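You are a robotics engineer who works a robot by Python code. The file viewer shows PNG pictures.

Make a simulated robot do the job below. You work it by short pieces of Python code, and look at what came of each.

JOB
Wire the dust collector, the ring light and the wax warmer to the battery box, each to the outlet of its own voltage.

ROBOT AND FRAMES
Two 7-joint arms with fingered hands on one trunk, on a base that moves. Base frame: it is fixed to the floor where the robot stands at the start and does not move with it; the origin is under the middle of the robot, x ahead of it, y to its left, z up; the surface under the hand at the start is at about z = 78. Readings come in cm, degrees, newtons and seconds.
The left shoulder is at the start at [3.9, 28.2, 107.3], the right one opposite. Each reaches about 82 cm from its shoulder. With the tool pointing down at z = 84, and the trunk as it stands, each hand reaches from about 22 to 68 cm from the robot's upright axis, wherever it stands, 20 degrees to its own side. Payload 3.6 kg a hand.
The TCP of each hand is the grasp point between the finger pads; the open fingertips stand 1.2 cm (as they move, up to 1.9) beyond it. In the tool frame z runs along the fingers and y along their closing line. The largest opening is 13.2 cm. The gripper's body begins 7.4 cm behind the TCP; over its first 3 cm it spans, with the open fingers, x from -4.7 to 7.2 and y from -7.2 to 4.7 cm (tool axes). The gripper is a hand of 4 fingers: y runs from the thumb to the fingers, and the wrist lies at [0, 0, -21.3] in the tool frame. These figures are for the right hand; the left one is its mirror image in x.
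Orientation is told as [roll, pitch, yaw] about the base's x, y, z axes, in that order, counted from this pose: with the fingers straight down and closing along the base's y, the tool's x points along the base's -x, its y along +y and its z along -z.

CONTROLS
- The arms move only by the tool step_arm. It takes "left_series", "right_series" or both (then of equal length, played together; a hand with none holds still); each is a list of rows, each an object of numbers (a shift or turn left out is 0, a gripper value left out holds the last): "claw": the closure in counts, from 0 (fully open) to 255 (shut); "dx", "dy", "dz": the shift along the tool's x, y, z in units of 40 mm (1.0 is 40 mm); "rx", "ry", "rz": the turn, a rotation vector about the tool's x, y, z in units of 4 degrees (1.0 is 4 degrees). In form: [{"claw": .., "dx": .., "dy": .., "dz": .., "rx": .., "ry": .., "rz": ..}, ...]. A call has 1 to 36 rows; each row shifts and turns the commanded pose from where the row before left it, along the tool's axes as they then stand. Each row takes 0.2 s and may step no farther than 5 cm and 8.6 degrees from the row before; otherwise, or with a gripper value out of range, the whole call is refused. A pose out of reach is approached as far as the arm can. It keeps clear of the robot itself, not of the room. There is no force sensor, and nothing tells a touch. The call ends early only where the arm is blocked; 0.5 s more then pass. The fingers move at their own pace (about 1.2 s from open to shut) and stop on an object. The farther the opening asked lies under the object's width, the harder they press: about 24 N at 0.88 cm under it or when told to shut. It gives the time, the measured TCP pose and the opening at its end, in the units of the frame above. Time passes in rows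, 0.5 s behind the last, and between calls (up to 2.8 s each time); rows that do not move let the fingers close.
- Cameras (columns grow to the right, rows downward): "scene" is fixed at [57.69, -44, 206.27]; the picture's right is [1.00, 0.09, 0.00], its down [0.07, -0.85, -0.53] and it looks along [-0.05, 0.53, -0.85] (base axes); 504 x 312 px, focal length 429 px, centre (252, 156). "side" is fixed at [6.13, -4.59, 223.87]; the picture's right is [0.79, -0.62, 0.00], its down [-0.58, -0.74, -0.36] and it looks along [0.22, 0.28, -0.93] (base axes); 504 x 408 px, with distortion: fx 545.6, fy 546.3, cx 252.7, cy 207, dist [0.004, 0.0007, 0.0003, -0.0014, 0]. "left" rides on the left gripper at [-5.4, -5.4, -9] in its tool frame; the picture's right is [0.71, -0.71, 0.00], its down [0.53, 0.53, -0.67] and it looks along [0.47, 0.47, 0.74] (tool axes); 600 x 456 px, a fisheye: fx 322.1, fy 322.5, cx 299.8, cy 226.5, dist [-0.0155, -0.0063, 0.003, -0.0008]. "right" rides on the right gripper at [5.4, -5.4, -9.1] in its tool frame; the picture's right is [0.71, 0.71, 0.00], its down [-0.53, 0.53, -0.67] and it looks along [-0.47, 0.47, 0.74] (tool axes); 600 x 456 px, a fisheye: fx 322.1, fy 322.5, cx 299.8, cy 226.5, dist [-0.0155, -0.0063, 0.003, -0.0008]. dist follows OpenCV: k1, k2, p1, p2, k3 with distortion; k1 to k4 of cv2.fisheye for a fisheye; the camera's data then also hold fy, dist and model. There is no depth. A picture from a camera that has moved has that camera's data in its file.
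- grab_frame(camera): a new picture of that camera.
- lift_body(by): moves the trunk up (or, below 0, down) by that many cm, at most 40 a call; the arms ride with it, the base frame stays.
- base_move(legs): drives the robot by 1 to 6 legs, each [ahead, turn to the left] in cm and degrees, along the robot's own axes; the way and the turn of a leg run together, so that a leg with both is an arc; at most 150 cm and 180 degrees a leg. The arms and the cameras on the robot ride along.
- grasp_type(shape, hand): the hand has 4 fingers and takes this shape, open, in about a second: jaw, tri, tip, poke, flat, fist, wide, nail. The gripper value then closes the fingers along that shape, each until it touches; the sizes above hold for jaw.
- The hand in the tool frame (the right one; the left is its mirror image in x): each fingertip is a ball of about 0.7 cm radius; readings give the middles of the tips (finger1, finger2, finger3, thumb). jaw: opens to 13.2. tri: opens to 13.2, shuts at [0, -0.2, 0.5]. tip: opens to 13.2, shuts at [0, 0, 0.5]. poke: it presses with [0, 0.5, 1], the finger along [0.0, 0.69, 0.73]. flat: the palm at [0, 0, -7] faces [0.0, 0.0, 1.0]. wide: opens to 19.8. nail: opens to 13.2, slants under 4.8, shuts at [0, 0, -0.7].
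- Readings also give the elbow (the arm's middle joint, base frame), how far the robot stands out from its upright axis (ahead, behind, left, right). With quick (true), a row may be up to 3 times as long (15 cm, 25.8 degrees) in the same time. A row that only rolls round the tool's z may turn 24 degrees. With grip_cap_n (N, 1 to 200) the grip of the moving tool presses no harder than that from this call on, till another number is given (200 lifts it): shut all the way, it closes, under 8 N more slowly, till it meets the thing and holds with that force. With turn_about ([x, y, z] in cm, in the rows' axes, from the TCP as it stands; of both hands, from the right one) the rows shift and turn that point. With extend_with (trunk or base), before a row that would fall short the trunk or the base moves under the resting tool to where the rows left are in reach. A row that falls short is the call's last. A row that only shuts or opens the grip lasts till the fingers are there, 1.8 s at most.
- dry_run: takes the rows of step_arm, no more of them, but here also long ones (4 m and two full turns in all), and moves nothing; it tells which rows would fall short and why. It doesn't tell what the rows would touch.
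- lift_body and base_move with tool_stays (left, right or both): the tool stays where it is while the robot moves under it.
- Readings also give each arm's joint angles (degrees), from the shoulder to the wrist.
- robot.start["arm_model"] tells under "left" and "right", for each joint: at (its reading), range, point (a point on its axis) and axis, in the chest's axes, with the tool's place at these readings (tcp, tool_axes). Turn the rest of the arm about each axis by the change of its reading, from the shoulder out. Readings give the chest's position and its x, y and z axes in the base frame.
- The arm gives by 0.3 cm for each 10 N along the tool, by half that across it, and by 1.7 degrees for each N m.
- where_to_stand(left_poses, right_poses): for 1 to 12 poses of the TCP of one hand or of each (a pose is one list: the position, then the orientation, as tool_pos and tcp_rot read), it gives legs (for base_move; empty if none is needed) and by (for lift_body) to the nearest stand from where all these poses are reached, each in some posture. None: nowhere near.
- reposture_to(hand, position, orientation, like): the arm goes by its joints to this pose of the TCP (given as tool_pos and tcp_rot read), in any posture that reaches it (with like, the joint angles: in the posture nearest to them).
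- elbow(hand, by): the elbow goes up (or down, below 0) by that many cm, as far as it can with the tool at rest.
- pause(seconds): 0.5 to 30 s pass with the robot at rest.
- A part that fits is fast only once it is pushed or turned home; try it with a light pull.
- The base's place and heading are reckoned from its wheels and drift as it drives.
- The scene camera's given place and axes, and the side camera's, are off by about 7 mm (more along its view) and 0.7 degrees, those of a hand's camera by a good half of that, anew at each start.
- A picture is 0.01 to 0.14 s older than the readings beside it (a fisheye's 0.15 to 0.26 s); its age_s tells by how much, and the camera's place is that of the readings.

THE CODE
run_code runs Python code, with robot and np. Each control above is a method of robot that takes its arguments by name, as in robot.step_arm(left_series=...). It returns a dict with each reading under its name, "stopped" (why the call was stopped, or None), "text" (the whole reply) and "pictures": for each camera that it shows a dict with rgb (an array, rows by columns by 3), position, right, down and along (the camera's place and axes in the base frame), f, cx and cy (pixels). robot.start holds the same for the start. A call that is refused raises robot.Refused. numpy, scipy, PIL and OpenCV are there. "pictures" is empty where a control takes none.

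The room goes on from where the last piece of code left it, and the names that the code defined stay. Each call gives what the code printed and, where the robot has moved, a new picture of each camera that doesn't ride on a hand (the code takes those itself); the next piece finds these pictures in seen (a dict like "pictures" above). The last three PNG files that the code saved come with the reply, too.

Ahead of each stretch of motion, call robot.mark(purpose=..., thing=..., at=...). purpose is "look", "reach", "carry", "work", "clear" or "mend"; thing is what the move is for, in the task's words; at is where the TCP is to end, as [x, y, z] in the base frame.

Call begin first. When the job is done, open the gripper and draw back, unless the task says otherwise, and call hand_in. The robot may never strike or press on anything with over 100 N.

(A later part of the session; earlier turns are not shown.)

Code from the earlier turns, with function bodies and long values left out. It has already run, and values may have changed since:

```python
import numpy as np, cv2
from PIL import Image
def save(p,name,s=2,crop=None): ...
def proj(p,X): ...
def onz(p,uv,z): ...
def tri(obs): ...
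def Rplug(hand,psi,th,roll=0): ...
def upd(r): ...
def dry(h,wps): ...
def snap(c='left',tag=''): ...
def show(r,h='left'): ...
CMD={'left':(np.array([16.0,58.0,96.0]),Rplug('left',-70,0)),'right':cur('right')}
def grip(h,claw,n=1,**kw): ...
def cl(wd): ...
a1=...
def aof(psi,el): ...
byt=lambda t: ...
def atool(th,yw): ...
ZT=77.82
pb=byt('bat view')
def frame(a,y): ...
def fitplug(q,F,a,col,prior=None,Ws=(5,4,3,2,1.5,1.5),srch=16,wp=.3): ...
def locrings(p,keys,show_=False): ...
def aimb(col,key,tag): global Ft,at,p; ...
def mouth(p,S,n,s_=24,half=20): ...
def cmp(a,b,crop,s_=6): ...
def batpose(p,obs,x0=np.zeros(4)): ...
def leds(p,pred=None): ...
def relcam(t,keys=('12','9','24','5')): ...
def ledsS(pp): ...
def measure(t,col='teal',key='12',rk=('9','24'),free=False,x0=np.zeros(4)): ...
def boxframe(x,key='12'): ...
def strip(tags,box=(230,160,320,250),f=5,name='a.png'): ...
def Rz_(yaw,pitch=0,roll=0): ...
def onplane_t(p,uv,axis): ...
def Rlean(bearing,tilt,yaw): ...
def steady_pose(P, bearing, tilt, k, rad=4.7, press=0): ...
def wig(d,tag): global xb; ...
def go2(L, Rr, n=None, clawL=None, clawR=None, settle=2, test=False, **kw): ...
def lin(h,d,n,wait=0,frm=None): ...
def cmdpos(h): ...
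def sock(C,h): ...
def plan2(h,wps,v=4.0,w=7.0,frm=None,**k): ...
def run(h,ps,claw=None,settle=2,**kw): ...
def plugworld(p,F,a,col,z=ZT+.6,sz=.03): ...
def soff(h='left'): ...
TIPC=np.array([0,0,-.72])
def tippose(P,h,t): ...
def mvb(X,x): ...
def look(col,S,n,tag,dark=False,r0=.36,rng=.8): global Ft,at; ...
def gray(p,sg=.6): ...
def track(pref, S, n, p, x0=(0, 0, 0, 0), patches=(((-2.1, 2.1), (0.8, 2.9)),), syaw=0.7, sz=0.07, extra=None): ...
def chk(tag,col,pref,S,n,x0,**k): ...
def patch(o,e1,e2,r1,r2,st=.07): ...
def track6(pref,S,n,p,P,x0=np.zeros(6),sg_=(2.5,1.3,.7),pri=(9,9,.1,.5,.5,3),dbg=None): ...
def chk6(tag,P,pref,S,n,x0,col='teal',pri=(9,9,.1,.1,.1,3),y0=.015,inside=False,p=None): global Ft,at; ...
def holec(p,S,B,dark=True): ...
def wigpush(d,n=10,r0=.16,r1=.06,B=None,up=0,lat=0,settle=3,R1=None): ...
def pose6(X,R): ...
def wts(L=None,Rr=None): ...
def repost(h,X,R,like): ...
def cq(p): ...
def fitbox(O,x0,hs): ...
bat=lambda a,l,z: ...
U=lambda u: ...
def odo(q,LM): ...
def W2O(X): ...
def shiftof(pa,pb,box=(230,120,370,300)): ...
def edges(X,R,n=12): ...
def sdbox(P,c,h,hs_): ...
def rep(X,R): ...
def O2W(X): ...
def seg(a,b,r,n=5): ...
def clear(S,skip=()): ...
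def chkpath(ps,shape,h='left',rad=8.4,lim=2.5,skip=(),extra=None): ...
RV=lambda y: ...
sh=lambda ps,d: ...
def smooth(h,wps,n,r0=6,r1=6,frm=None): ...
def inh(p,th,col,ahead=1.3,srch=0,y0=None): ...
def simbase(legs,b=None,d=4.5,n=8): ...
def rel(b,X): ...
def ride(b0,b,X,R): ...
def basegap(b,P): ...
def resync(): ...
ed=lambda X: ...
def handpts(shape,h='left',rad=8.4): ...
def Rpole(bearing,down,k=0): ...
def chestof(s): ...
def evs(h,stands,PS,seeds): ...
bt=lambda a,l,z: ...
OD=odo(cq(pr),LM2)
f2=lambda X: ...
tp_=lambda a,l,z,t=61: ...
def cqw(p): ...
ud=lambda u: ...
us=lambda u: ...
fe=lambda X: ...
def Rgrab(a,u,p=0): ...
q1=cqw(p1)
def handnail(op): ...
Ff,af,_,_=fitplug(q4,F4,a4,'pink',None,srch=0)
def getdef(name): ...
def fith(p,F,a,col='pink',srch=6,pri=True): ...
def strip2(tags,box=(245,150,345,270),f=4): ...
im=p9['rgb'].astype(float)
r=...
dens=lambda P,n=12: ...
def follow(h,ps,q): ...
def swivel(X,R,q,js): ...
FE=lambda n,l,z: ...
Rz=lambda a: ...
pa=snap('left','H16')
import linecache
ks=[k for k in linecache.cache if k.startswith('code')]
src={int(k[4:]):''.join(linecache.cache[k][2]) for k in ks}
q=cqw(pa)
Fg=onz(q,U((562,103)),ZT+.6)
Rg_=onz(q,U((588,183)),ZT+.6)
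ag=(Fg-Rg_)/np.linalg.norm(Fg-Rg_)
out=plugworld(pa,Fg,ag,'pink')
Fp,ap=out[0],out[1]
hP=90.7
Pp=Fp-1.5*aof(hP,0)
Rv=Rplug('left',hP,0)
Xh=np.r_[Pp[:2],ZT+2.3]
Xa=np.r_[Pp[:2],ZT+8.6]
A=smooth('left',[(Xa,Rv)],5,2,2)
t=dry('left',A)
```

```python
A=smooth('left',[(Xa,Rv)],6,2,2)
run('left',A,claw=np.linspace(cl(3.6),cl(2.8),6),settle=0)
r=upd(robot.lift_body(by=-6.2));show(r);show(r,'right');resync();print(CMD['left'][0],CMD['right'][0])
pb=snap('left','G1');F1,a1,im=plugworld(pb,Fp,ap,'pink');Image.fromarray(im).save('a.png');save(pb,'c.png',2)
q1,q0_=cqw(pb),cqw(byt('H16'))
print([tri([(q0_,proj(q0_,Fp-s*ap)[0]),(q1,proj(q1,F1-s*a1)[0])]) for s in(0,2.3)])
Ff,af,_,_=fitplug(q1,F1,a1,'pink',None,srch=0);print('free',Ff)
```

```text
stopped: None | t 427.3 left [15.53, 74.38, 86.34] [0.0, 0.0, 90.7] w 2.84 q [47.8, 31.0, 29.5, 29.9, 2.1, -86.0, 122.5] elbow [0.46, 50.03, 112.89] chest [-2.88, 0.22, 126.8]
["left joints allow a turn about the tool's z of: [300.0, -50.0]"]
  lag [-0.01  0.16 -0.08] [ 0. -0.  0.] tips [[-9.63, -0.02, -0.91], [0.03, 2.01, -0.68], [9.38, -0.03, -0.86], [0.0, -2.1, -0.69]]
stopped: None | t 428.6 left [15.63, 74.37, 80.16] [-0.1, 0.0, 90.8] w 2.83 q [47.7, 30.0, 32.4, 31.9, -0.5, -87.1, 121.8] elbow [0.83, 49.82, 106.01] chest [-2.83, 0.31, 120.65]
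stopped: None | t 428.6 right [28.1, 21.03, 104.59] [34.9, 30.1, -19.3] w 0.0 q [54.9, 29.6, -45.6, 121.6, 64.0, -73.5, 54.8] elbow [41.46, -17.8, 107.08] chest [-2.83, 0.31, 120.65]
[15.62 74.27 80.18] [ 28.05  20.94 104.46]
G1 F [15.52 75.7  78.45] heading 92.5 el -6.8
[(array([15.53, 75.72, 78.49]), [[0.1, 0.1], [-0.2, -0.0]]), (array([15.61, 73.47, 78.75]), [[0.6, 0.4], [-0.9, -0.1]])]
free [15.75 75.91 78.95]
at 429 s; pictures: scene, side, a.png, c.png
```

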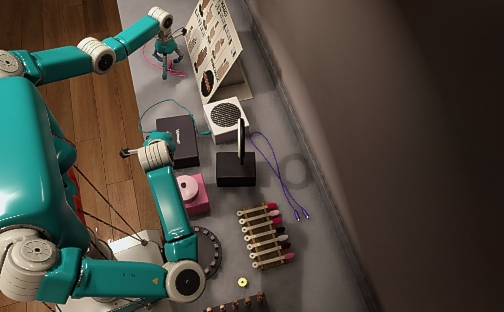

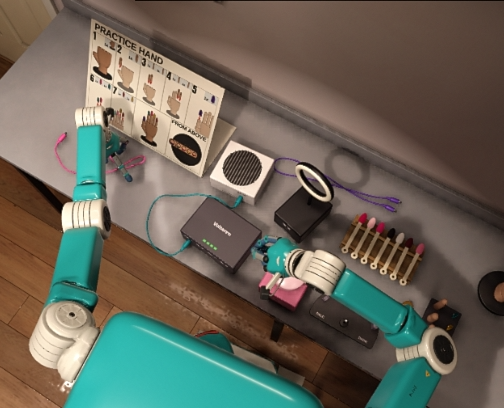

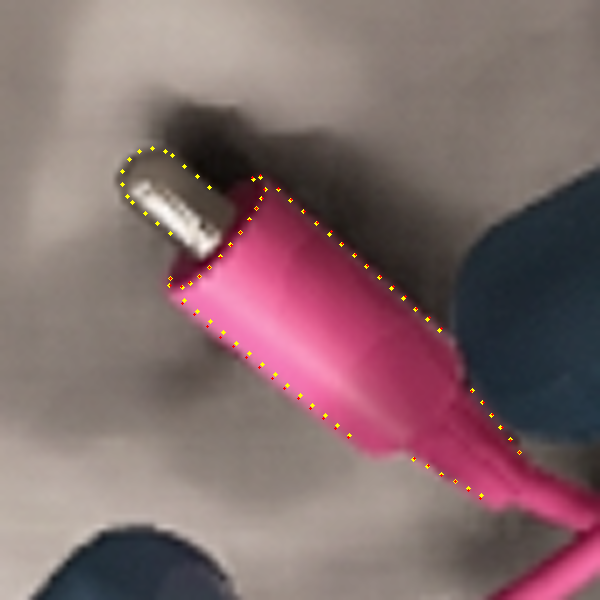

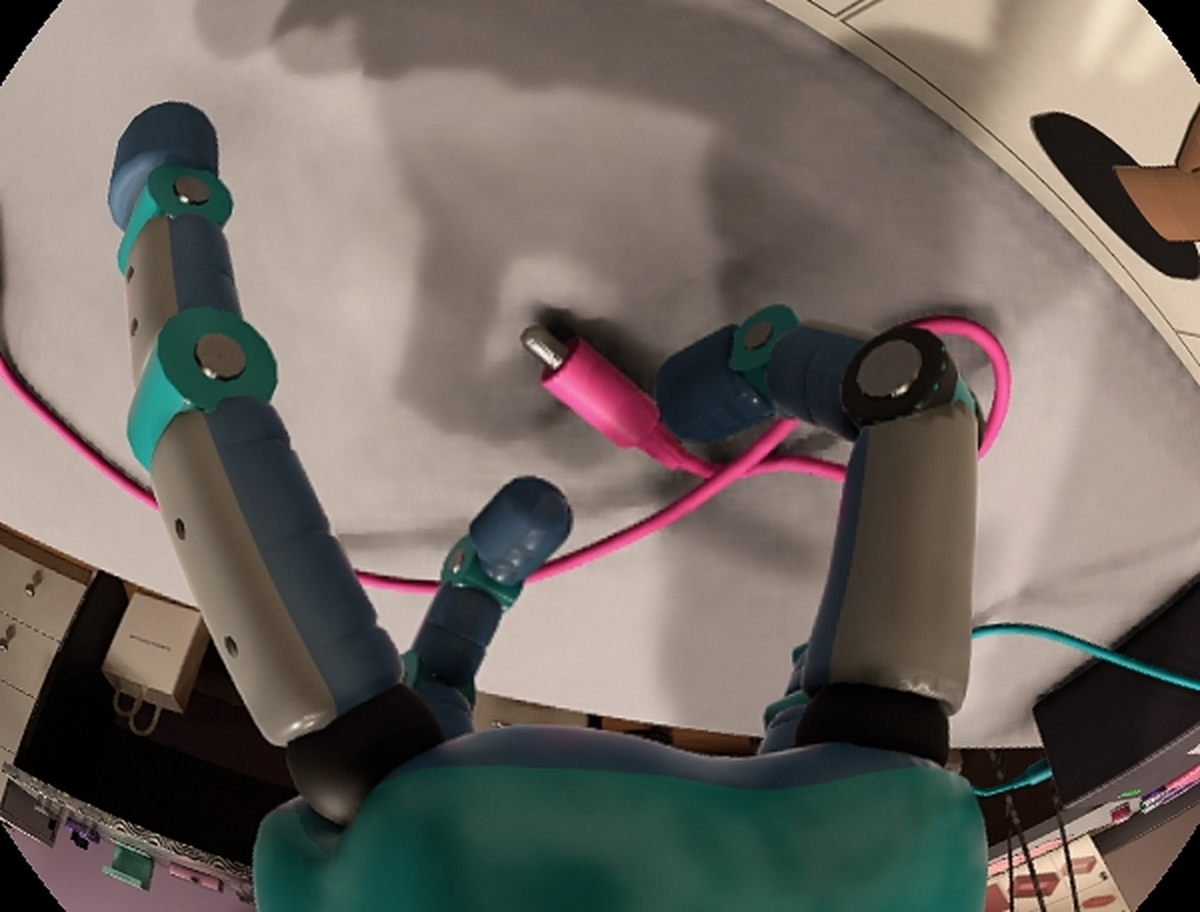

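```python
Rv=Rplug('left',92,0);X=np.array([15.57,74.1,78.46])
t=dry('left',[(X,Rv)]);assert 'every' in t,t
run('left',[(X+[0,0,1.1],Rv),(X+[0,0,.4],Rv),(X,Rv)],claw=[cl(2.8),cl(2.5),cl(2.2)],settle=2)
grip('left',255,n=4,grip_cap_n=5)
pc=snap('left','G closed');Ft,at,im=fith(pc,np.array([0,0,-.15])+1.5*atool(6,0),atool(6,0),srch=5);Image.fromarray(im).save('a.png');strip(['B closed','P1 closed','G closed'],(230,160,360,290),f=4,name='b.png')
```

```text
stopped: None | t 429.9 left [15.67, 74.08, 78.41] [-0.1, 0.1, 91.9] w 2.09 q [48.7, 30.4, 32.4, 26.2, -0.8, -82.5, 122.9] elbow [1.13, 49.75, 106.35] chest [-2.81, 0.33, 120.65]
["left joints allow a turn about the tool's z of: [300.0, -50.0]"]
  lag [ 0.1  -0.02 -0.05] [-0.1 -0.1 -0.1] tips [[-9.61, -0.06, -0.98], [-0.03, 1.66, -0.66], [9.58, 0.02, -0.86], [0.06, -1.77, -0.67]]
stopped: None | t 431.9 left [15.65, 74.05, 78.5] [-0.1, 0.1, 91.9] w 0.65 q [48.8, 30.4, 32.4, 26.3, -0.8, -82.6, 122.9] elbow [1.13, 49.75, 106.35] chest [-2.82, 0.31, 120.65]
["left joints allow a turn about the tool's z of: [300.0, -50.0]"]
[[-8.59, 0.01, -0.12], [-0.01, 1.02, -0.65], [8.61, 0.01, -0.16], [-0.02, -0.94, -0.7]]
G closed F [-1.61  0.03  0.1 ] pitch 5.4 yaw 0.2 offset 0.24 ahead 1.64 y 0.02 width 0.56 score 49
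at 432 s; pictures: scene, side, a.png, b.png
```

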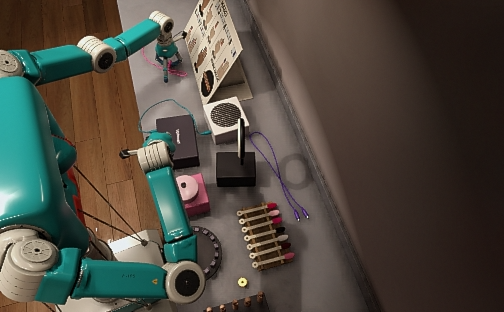

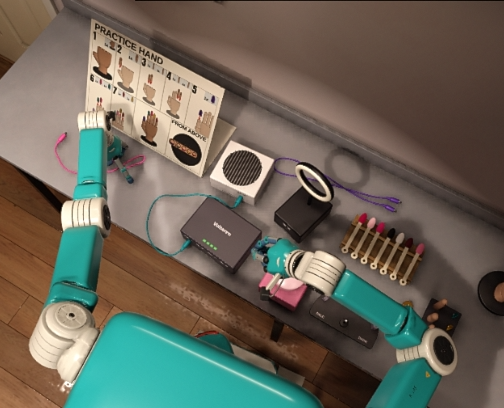

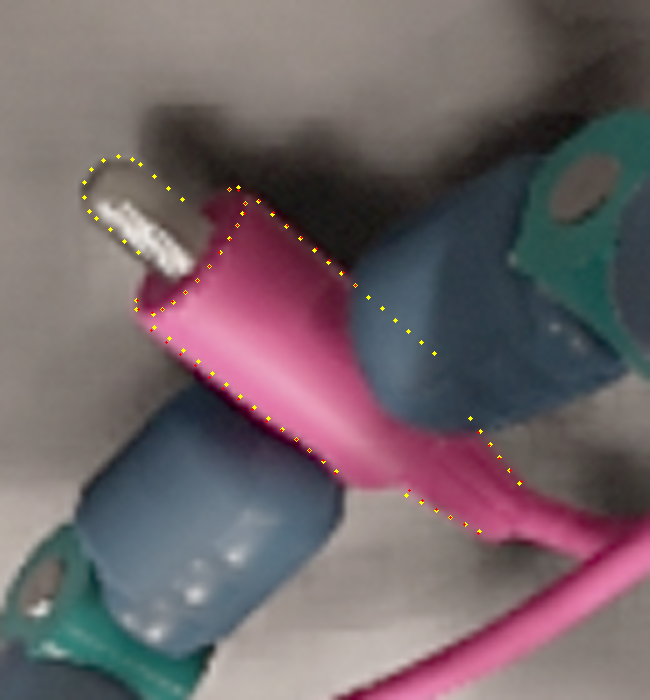

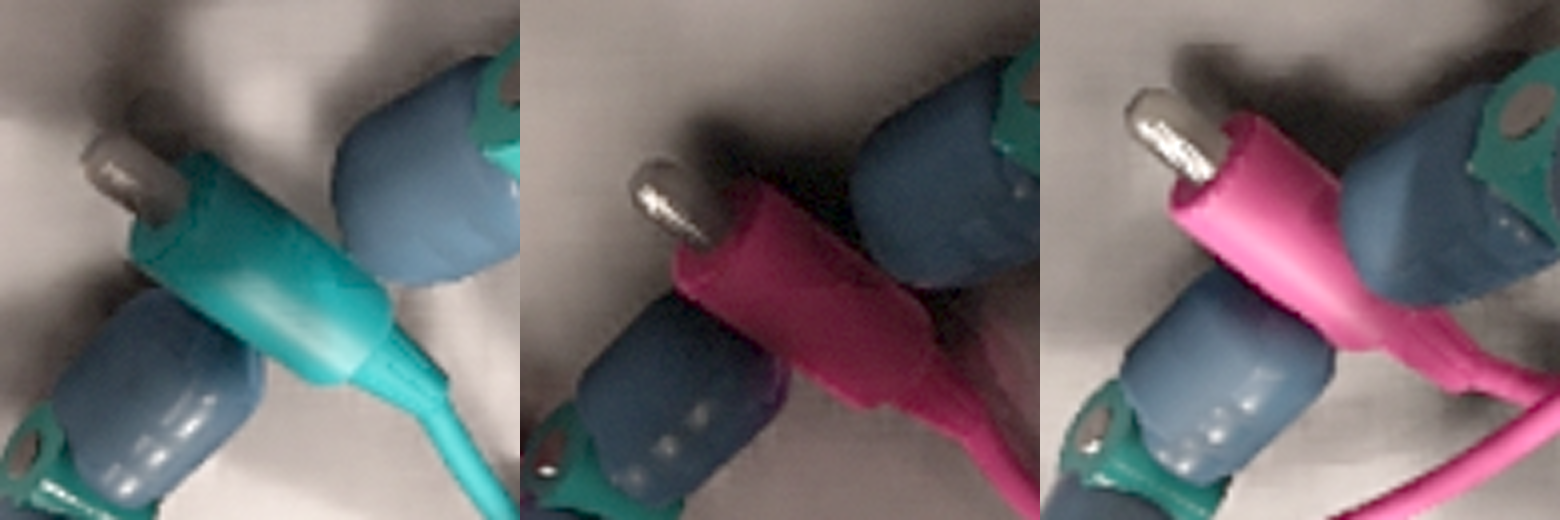

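```python
for i in range(205,211): print('#####',i);print(src[i][:1800])
```

```text
##### 205
W1=[(np.array([-21,61,106.]),Rplug('left',25,35)),(np.array([-16,77,128.]),Rplug('left',52,60)),(np.array([-5,87.5,136.]),Rplug('left',60,68)),(Tw+ho-1.5*Dv+[0,0,134],Rplug('left',60,70))]
A=smooth('left',W1,35,5,9);t=dry('left',A);print(t);assert 'every row' in t
robot.mark(purpose='carry',thing='pink lead (laid out on the table)',at=[float(v) for v in Bp[-1][0]])
run('left',A,settle=0)
assert ST['left_grip_width']>.5
run('left',Bp,settle=2)
pl=snap('left','F laid');pd=snap('side','F laid d');ps=snap('scene','F laid s')
save(pl,'c.png',2);save(ps,'a.png',4,(40,0,300,230));save(pd,'b.png',4,(0,60,270,320))
##### 206
hS=15+OD[2];nS=aof(hS,0);Pst=W2O([9.5,58.2,78.8]);print(ed(O2W(Pst)))
W=[(W2O([10,58,98.5]),Rplug('left',27,60)),(W2O([15,56,94]),Rplug('left',22,59)),(W2O([13,53.5,89.5]),Rplug('left',18,59)),(W2O([6.5,53.5,86]),Rplug('left',hS,60)),tippose(Pst-6.2*nS+[0,-1,3],hS,61),tippose(Pst-5.6*nS+[0,0,1.0],hS,61)]
A=smooth('left',W,26,3,5);print(dry('left',A));chkpath(A,'nail',lim=4)
run('left',A[:13],settle=2)
pl=snap('left','F laid2');pd=snap('side','F laid2 d');ps=snap('scene','F laid2 s')
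save(pl,'c.png',2);save(ps,'a.png',4,(40,0,300,230));save(pd,'b.png',4,(0,60,270,320))
##### 207
robot.mark(purpose='carry',thing='pink plug (to the table edge, to turn it in the pinch)',at=[float(v) for v in Pst])
run('left',A[13:],settle=3)
pl=snap('left','F wipe0');Ft,at,im=inh(pl,-12,'pink',1.55);Image.fromarray(im).save('b.png');save(pl,'c.png',2)
pd=snap('side','F wipe0 d');save(pd,'a.png',7,(30,130,180,260));print(pl['pose'][0]-CMD['left'][0] if 'pose' in pl else cq(pl) and pl['pose'][0]-CMD['left'][0])
##### 208
q=cq(pl);tp,tR=pl['pose'];tc=tp+tR@TIPC;lS=aof(hS+90,0)
f2=lambda X:[round(float((X-tc)@nS),2),round(float((X-tc)@lS),2)]
print('tip centre',tc)
print('edge',[f2(onz(q,U(u),ZT)) for u in ((400,590),(505,487),(600,385),(760,235),(950,50))])
print('slab bottom',[onplane(q,U(u),aof(21.3+OD[2],0),aof(21.3+OD[2],0)@onz(q,U((600,385)),ZT))[2].round(2) for u in ((900,185),(420,625))])
print('cord',[f2(onz(q,U(u),ZT+.3)) for u in ((365,510),(400,455),(440,360),(490,270),(530,245),(590,275),(650,345))])
print('teal',[f2(onz(q,U(u),ZT+.25)) for u in ((565,15),(620,45),(750,55),(900,35),(1000,5))])
##### 209
off=np.array([0,.12,.06]);base=np.r_[tc[:2],0]
tp_=lambda a,l,z,t=61:tippose(base+a*nS+l*lS+[0,0,z]-off,hS,t)
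ps=[tp_(*v) for v in ((.2,.6,79.75),(.6,1.7,79.5),(1.1,2.8,79.25),(1.7,3.4,79.1),(2.2,3.5,79.0),(2.6,3.5,79.0),(3.0,3.5,79.0),(3.35,3.5,79.0),(3.7,3.5,78.98))]
chkpath(ps,'nail');robot.mark(purpose='work',thing='pink plug (turned in the pinch against the table edge)',at=[float(v) for v in tp_(4.9,3.5,78.85)[0]])
run('left',ps,settle=2)
pl=snap('left','F wipe1');save(pl,'c.png',2)
for th in (10,25): Ft,at,im=inh(pl,th,'pink',1.5)
Image.fromarray(im).save('b.png')
##### 210
ps=[tp_(*v) for v in ((4.0,3.5,78.98),(4.3,3.5,78.97),(4.55,3.5,78.95),(4.8,3.5,78.92))]
run('left',ps,settle=2)
pl=snap('left','F wipe2');save(pl,'c.png',2)
Ft,at,im=inh(pl,42,'pink',1.45);Image.fromarray(im).save('b.png');cq(pl);print(pl['pose'][0]+pl['pose'][1]@TIPC)
strip(['B pivot','F wipe1','F wipe2'],(230,150,370,290),f=4)
at 432 s; pictures: none, as the robot has not moved
```

```python
X0,R0=CMD['left'];hS=21.3+OD[2]
A=smooth('left',[(X0+[-.5,-1.5,3.5],R0),(FE(12,9,13),Rplug('left',70,5)),(FE(6,3,21),Rplug('left',35,20)),(FE(3,2,19),Rplug('left',hS,22))],24,4,6)
t=dry('left',A);print(t[:150]);chkpath(A,'nail',lim=5);assert 'every' in t
robot.mark(purpose='carry',thing='pink plug (to the table edge, to slant it in the pinch)',at=[float(v) for v in FE(2.4,4,.8)])
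run('left',A,settle=2)
pa=snap('left','G up');ps_=snap('scene','s17');pd=snap('side','d17');save(pa,'c.png',2);save(ps_,'a.png',7,(70,10,220,150));save(pd,'b.png',7,(30,110,190,260))
```

```text
every row is in reach
left fingertips at the last pose, as now bent (base frame): [[15.8, 61.7, 99.9], [8.0, 59.6, 97.4], [1.4, 55.9, 93.7], [8.7, 57.
clear {'stand': (2.93, 0), 'table': (0.84, 0)}
stopped: None | t 437.5 left [8.71, 58.78, 96.85] [0.1, -21.8, 21.8] w 0.64 q [1.6, 60.8, 10.4, 122.2, 62.4, -93.1, 107.0] elbow [-25.23, 51.77, 105.95] chest [-2.84, 0.32, 120.7]
["left joints allow a turn about the tool's z of: [290.0, -80.0]"]
  lag [0.09 0.08 0.03] [ 0.01  0.22 -0.17] tips [[-8.0, 0.02, 0.22], [-0.01, 1.02, -0.65], [8.02, 0.04, 0.11], [-0.02, -0.94, -0.7]]
at 438 s; pictures: scene, side, c.png, a.png, b.png
```

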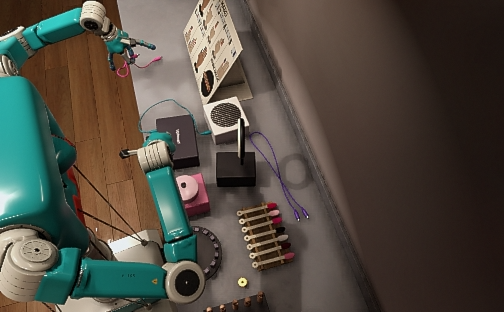

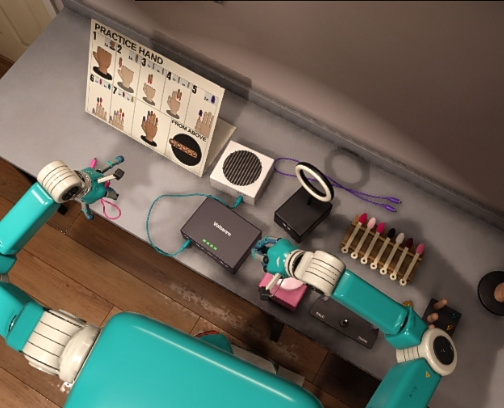

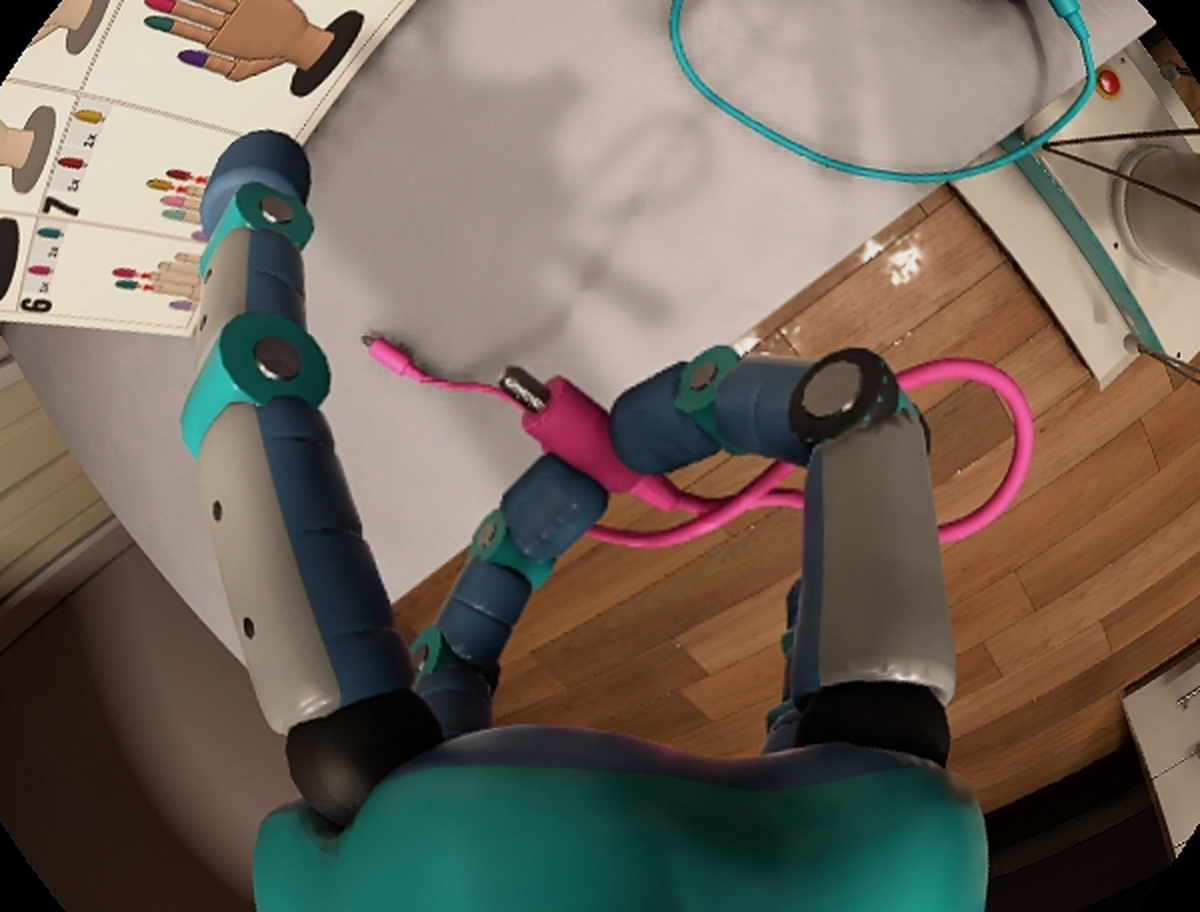

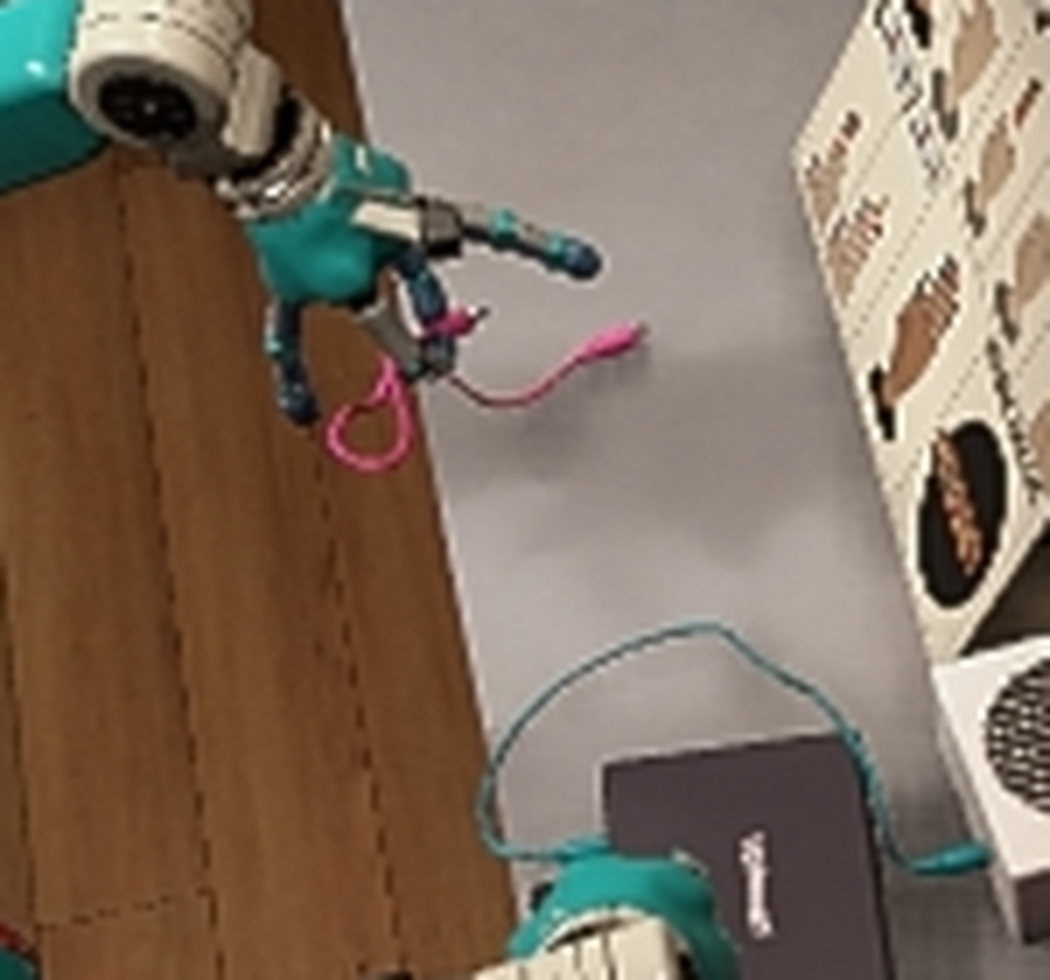

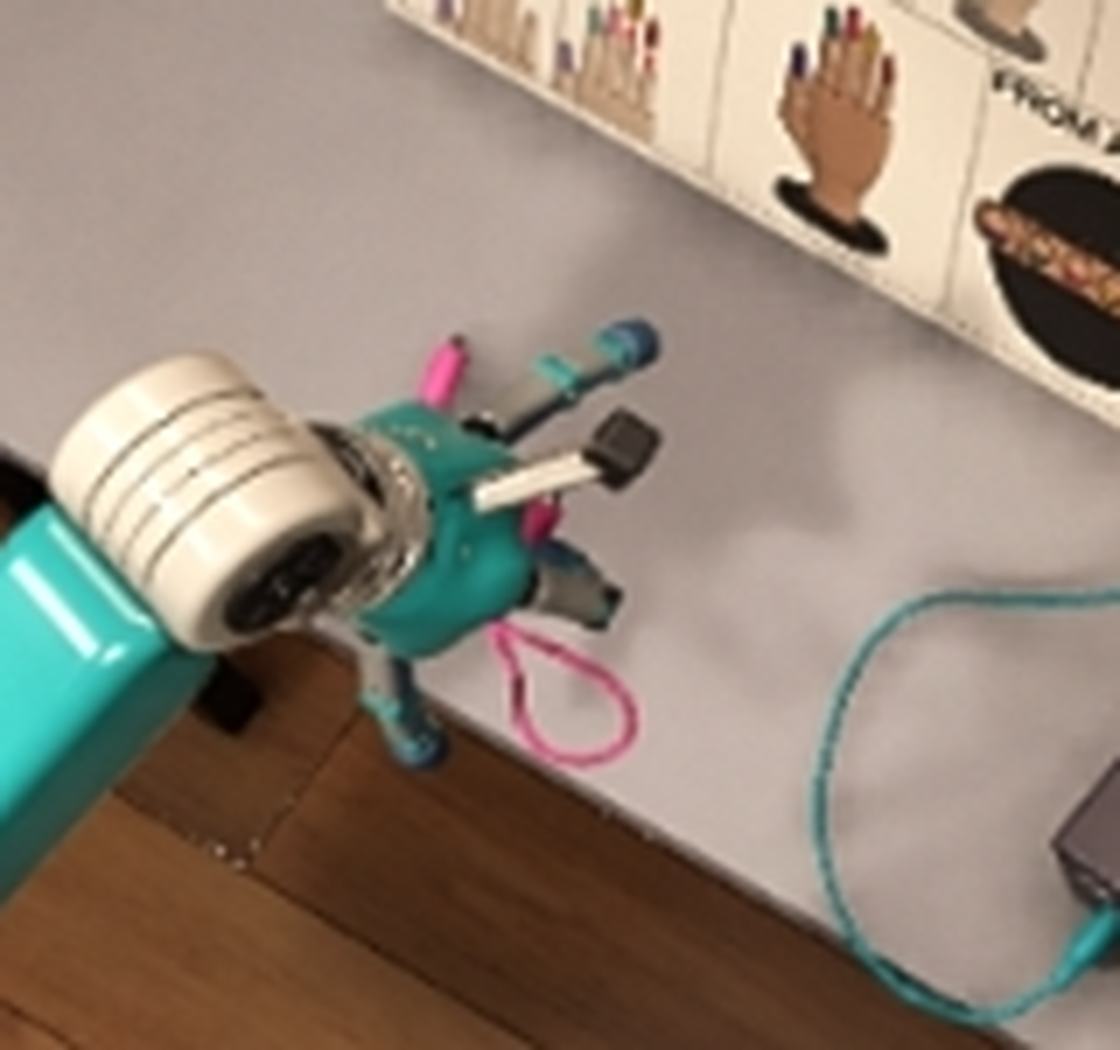

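```python
PT=np.array([.08,0,-.17]);nS=aof(hS,0);lS=aof(hS+90,0)
def pv(n,l,z,t,off=np.zeros(3)): R=Rplug('left',hS,t);return (FE(n,l,z)-R@PT-off,R)
A=smooth('left',[pv(2.5,3,3,22)],10,3,4)
ps=[pv(2.4,3,.8,t) for t in range(22,66,6)];t=dry('left',A+ps);print(t[:150]);chkpath(A+ps,'nail',lim=5);assert 'every' in t
run('left',A,settle=3)
pa=snap('left','G edge');save(pa,'c.png',2);Ft,at,im=fith(pa,Ft,at,srch=4);Image.fromarray(im).save('a.png');print(fe(pa['pose'][0]+pa['pose'][1]@PT))
```

```text
every row is in reach
left fingertips at the last pose, as now bent (base frame): [[11.2, 60.8, 85.7], [6.8, 60.1, 78.9], [4.6, 58.1, 71.4], [7.6, 58.
clear {'table': (0.41, 17)}
stopped: None | t 440.2 left [8.01, 59.6, 80.79] [0.1, -21.7, 22.0] w 0.64 q [-5.8, 49.0, -1.1, 108.2, 46.5, -73.3, 95.9] elbow [-26.47, 46.38, 100.03] chest [-2.84, 0.32, 120.7]
["left joints allow a turn about the tool's z of: [310.0, -140.0]"]
  lag [0.1 0.1 0.1] [-0.03  0.31  0.03] tips [[-8.0, 0.02, 0.22], [-0.01, 1.02, -0.65], [8.02, 0.04, 0.11], [-0.02, -0.94, -0.7]]
G edge F [-1.69  0.07  0.03] pitch 2.5 yaw 1.0 offset 0.26 ahead 1.70 y 0.04 width 0.56 score 50
[2.6 3.1 3.1]
at 440 s; pictures: scene, side, c.png, a.png
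```

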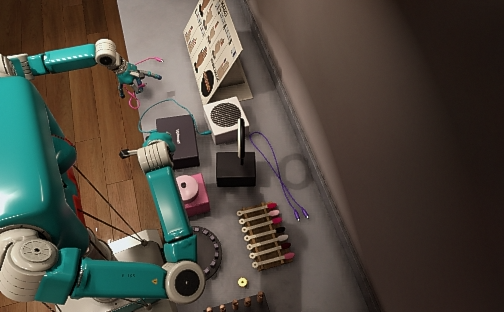

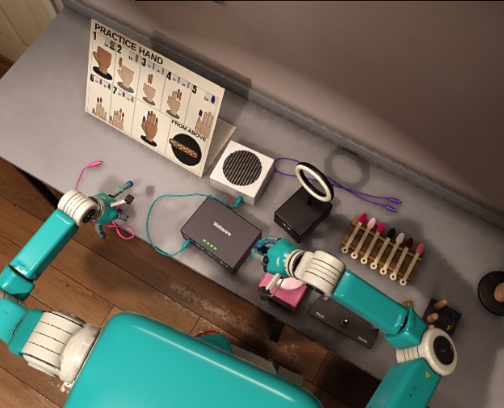

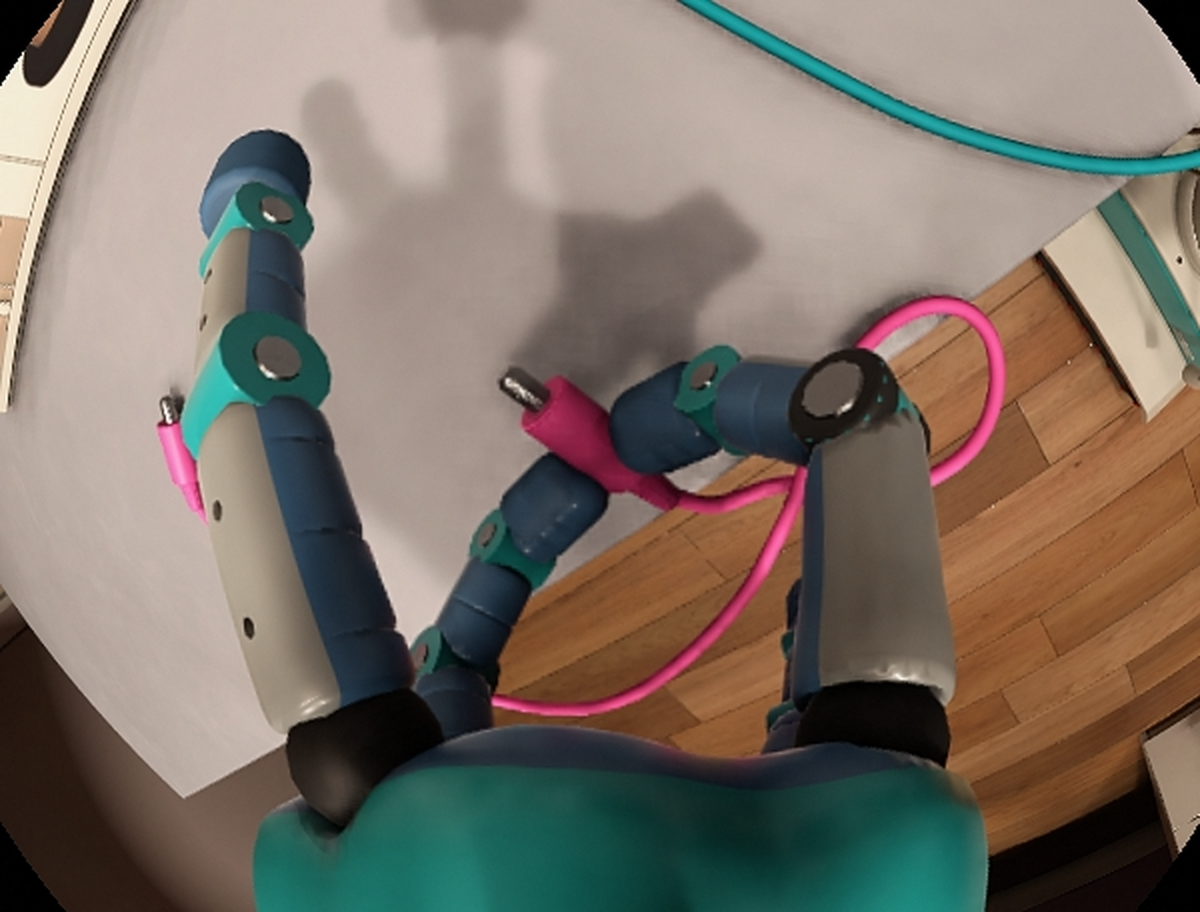

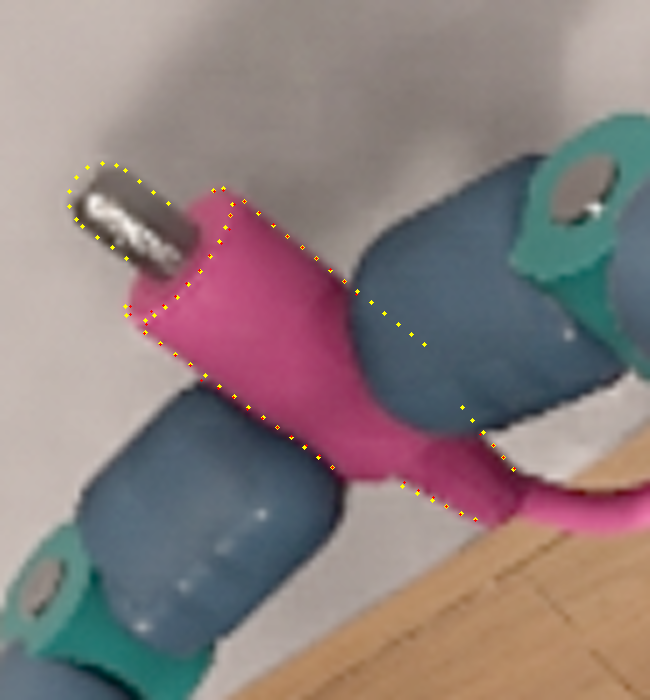

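```python
q=cqw(pa);eg=np.array([fe(onz(q,U(u),ZT)) for u in ((535,595),(665,515),(745,458),(980,292),(1100,205))]);print(eg.round(2).tolist())
e0=float(np.interp(3,eg[::-1,1],eg[::-1,0]));print('edge at n',e0);assert abs(e0)<.7
off=np.array([.08,.08,.05]);nP=e0+2.25
ps=[pv(nP,3,z,t,off) for z,t in ((2.3,22),(1.6,22),(1.1,22),(.88,23),(.82,27),(.8,32),(.8,38),(.8,43),(.8,46))]
chkpath(ps,'nail');robot.mark(purpose='work',thing='pink plug (slanted in the pinch against the table edge)',at=[float(v) for v in ps[-1][0]])
run('left',ps,settle=3)
pa=snap('left','G piv1');save(pa,'c.png',2);a_=atool(28,0);Ft,at,im=fith(pa,np.array([0,0,-.15])+1.6*a_,a_,srch=8);Image.fromarray(im).save('a.png');print(fe(pa['pose'][0]+pa['pose'][1]@PT))
```

```text
[[-0.1, 9.8, 0.0], [-0.1, 4.8, 0.0], [-0.0, 2.1, 0.0], [0.0, -4.6, 0.0], [-0.1, -8.4, 0.0]]
edge at n -0.03333333333333333
clear {'table': (0.49, 8)}
stopped: None | t 442.7 left [7.62, 59.34, 78.59] [0.1, -45.8, 22.0] w 0.65 q [-20.0, 40.0, 3.1, 107.7, 44.0, -39.9, 83.8] elbow [-31.58, 39.33, 98.16] chest [-2.86, 0.3, 120.7]
["left joints allow a turn about the tool's z of: [360.0, -150.0]"]
  lag [0.02 0.02 0.08] [-0.01  0.21  0.06] tips [[-8.0, 0.02, 0.22], [-0.01, 1.02, -0.65], [8.02, 0.04, 0.11], [-0.01, -1.01, -0.55]]
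G piv1 F [-1.15  0.02  1.1 ] pitch 39.9 yaw -0.2 offset 0.34 ahead 1.78 y 0.03 width 0.63 score 48
[2.  3.  0.9]
at 443 s; pictures: scene, side, c.png, a.png
```

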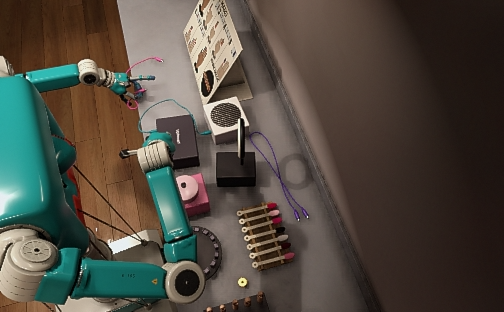

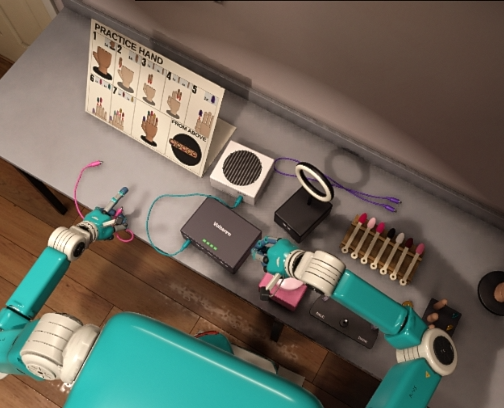

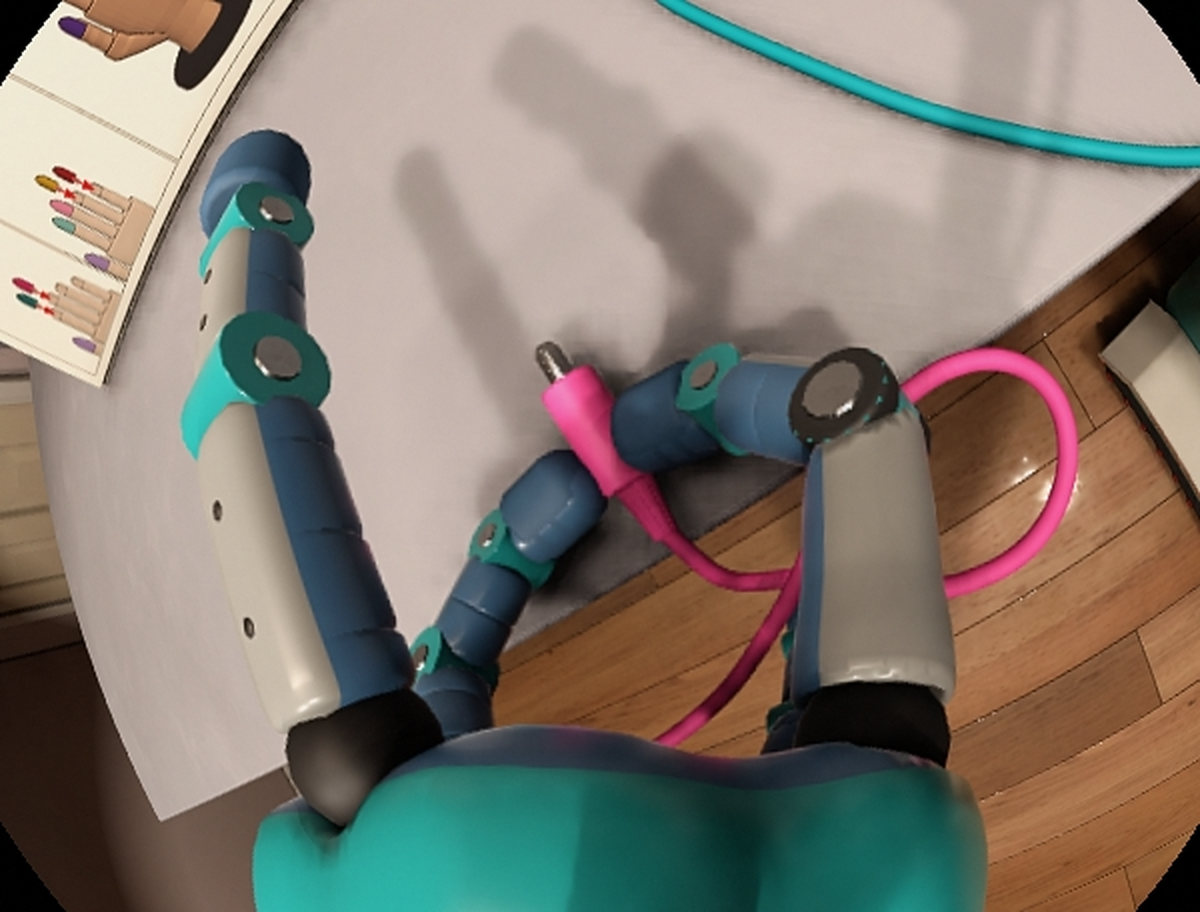

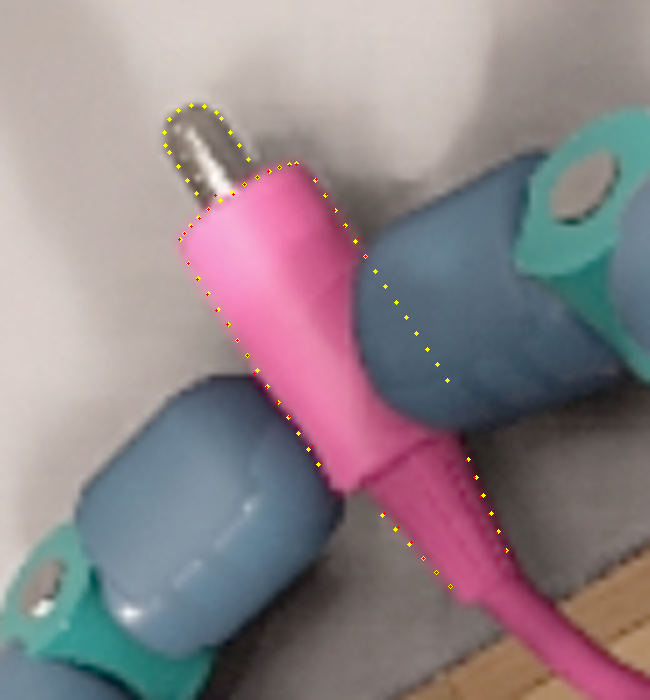

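```python
ps=[pv(nP,3,z,t,off) for z,t in ((.72,48),(.64,50),(.58,51.5))]
run('left',ps,settle=2)
pa=snap('left','G piv2');a_=atool(49,0);Ft,at,im=fith(pa,np.array([0,0,-.1])+1.6*a_,a_,srch=6);Image.fromarray(im).save('a.png');print(fe(pa['pose'][0]+pa['pose'][1]@PT));save(pa,'c.png',2)
```

```text
stopped: None | t 443.8 left [7.7, 59.32, 78.45] [0.2, -51.4, 21.9] w 0.65 q [-21.7, 39.0, 2.7, 106.0, 46.5, -31.6, 79.8] elbow [-32.31, 38.63, 97.95] chest [-2.85, 0.27, 120.7]
["left joints allow a turn about the tool's z of: [360.0, -150.0]"]
  lag [ 0.09 -0.01  0.14] [0.08 0.14 0.04] tips [[-8.0, 0.02, 0.22], [-0.01, 1.02, -0.65], [8.02, 0.04, 0.11], [-0.05, -0.98, -0.7]]
G piv2 F [-0.96  0.03  1.25] pitch 49.8 yaw -0.1 offset 0.27 ahead 1.81 y 0.03 width 0.60 score 48
[2.1 2.9 0.7]
at 444 s; pictures: scene, side, a.png, c.png
```

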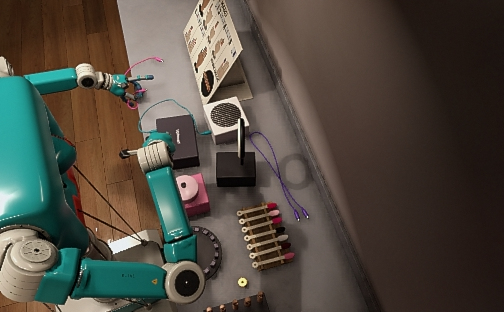

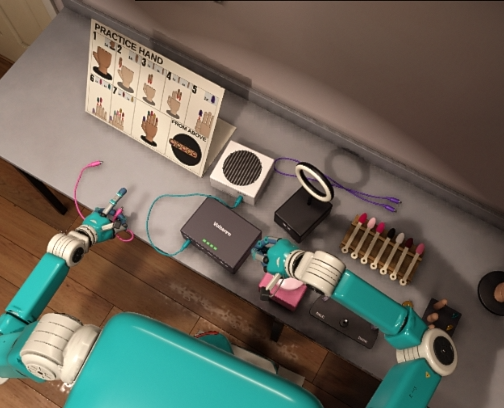

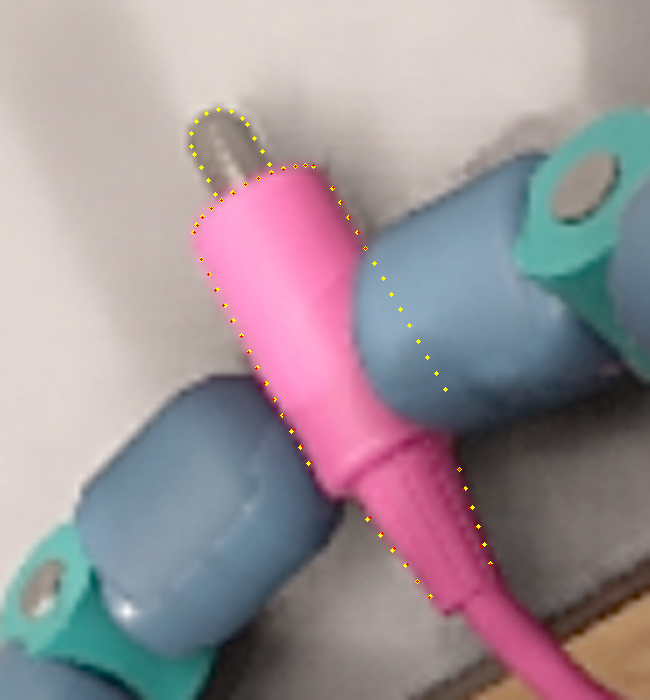

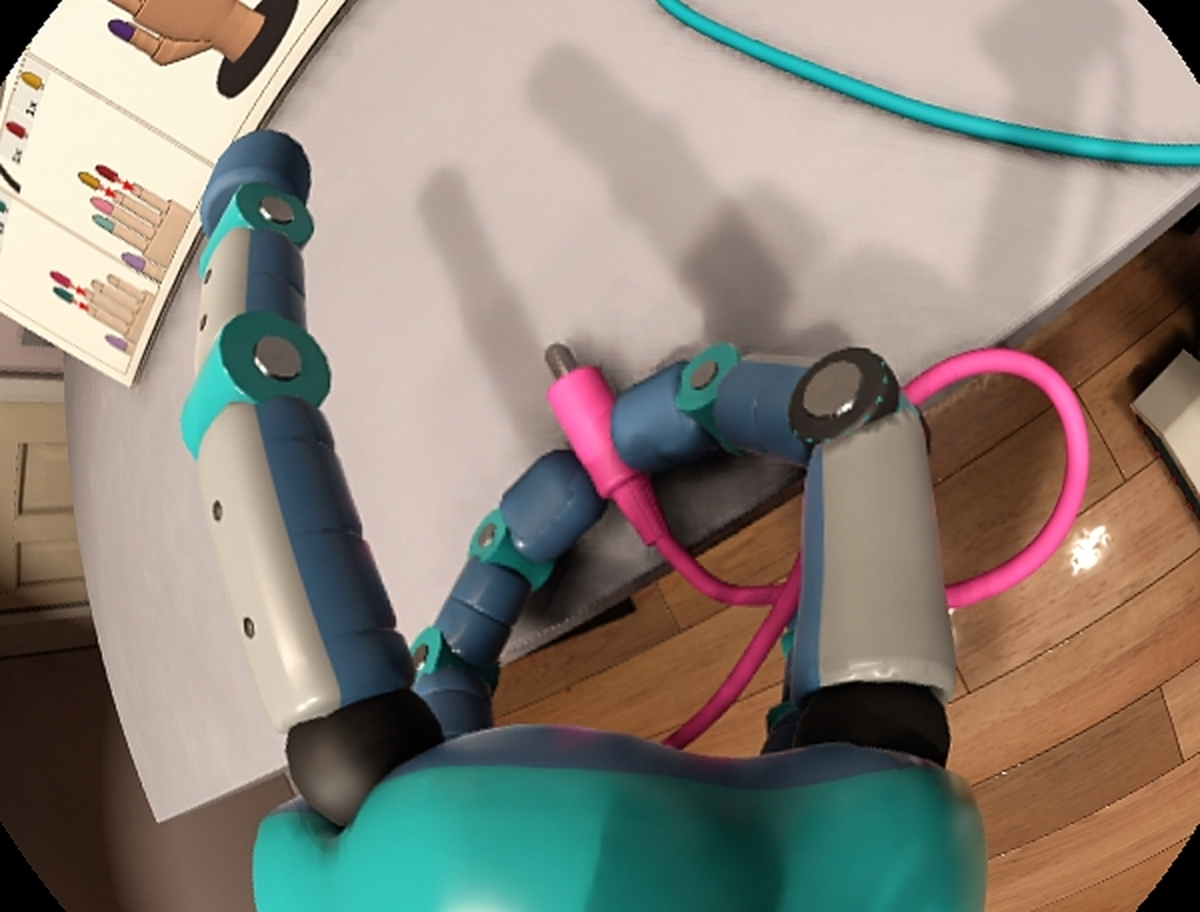

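```python
grip('left',255,n=4,grip_cap_n=18)
pa=snap('left','G 18N');Ft,at,im=fith(pa,Ft,at,srch=4);Image.fromarray(im).save('a.png')
ps_=snap('scene','s18');pd=snap('side','d18');save(pd,'b.png',6,(40,120,320,320))
for i in sorted(src):
    if 'steady_pose(' in src[i] and 'run(' in src[i] or ('steady_pose(' in src[i] and 'go2(' in src[i]): print('#####',i);print(src[i][:1600])
```

```text
stopped: None | t 445.5 left [7.7, 59.3, 78.45] [0.1, -51.3, 22.0] w 0.58 q [-21.7, 38.9, 2.7, 106.1, 46.4, -31.7, 79.9] elbow [-31.95, 38.38, 98.03] chest [-2.86, 0.27, 120.7]
["left joints allow a turn about the tool's z of: [360.0, -150.0]"]
[[-7.71, 0.01, 0.34], [-0.01, 1.02, -0.65], [7.56, 0.06, 0.31], [-0.05, -0.98, -0.7]]
G 18N F [-0.97  0.04  1.25] pitch 50.5 yaw -0.1 offset 0.24 ahead 1.81 y 0.04 width 0.60 score 48
at 445 s; pictures: scene, side, a.png, b.png
```

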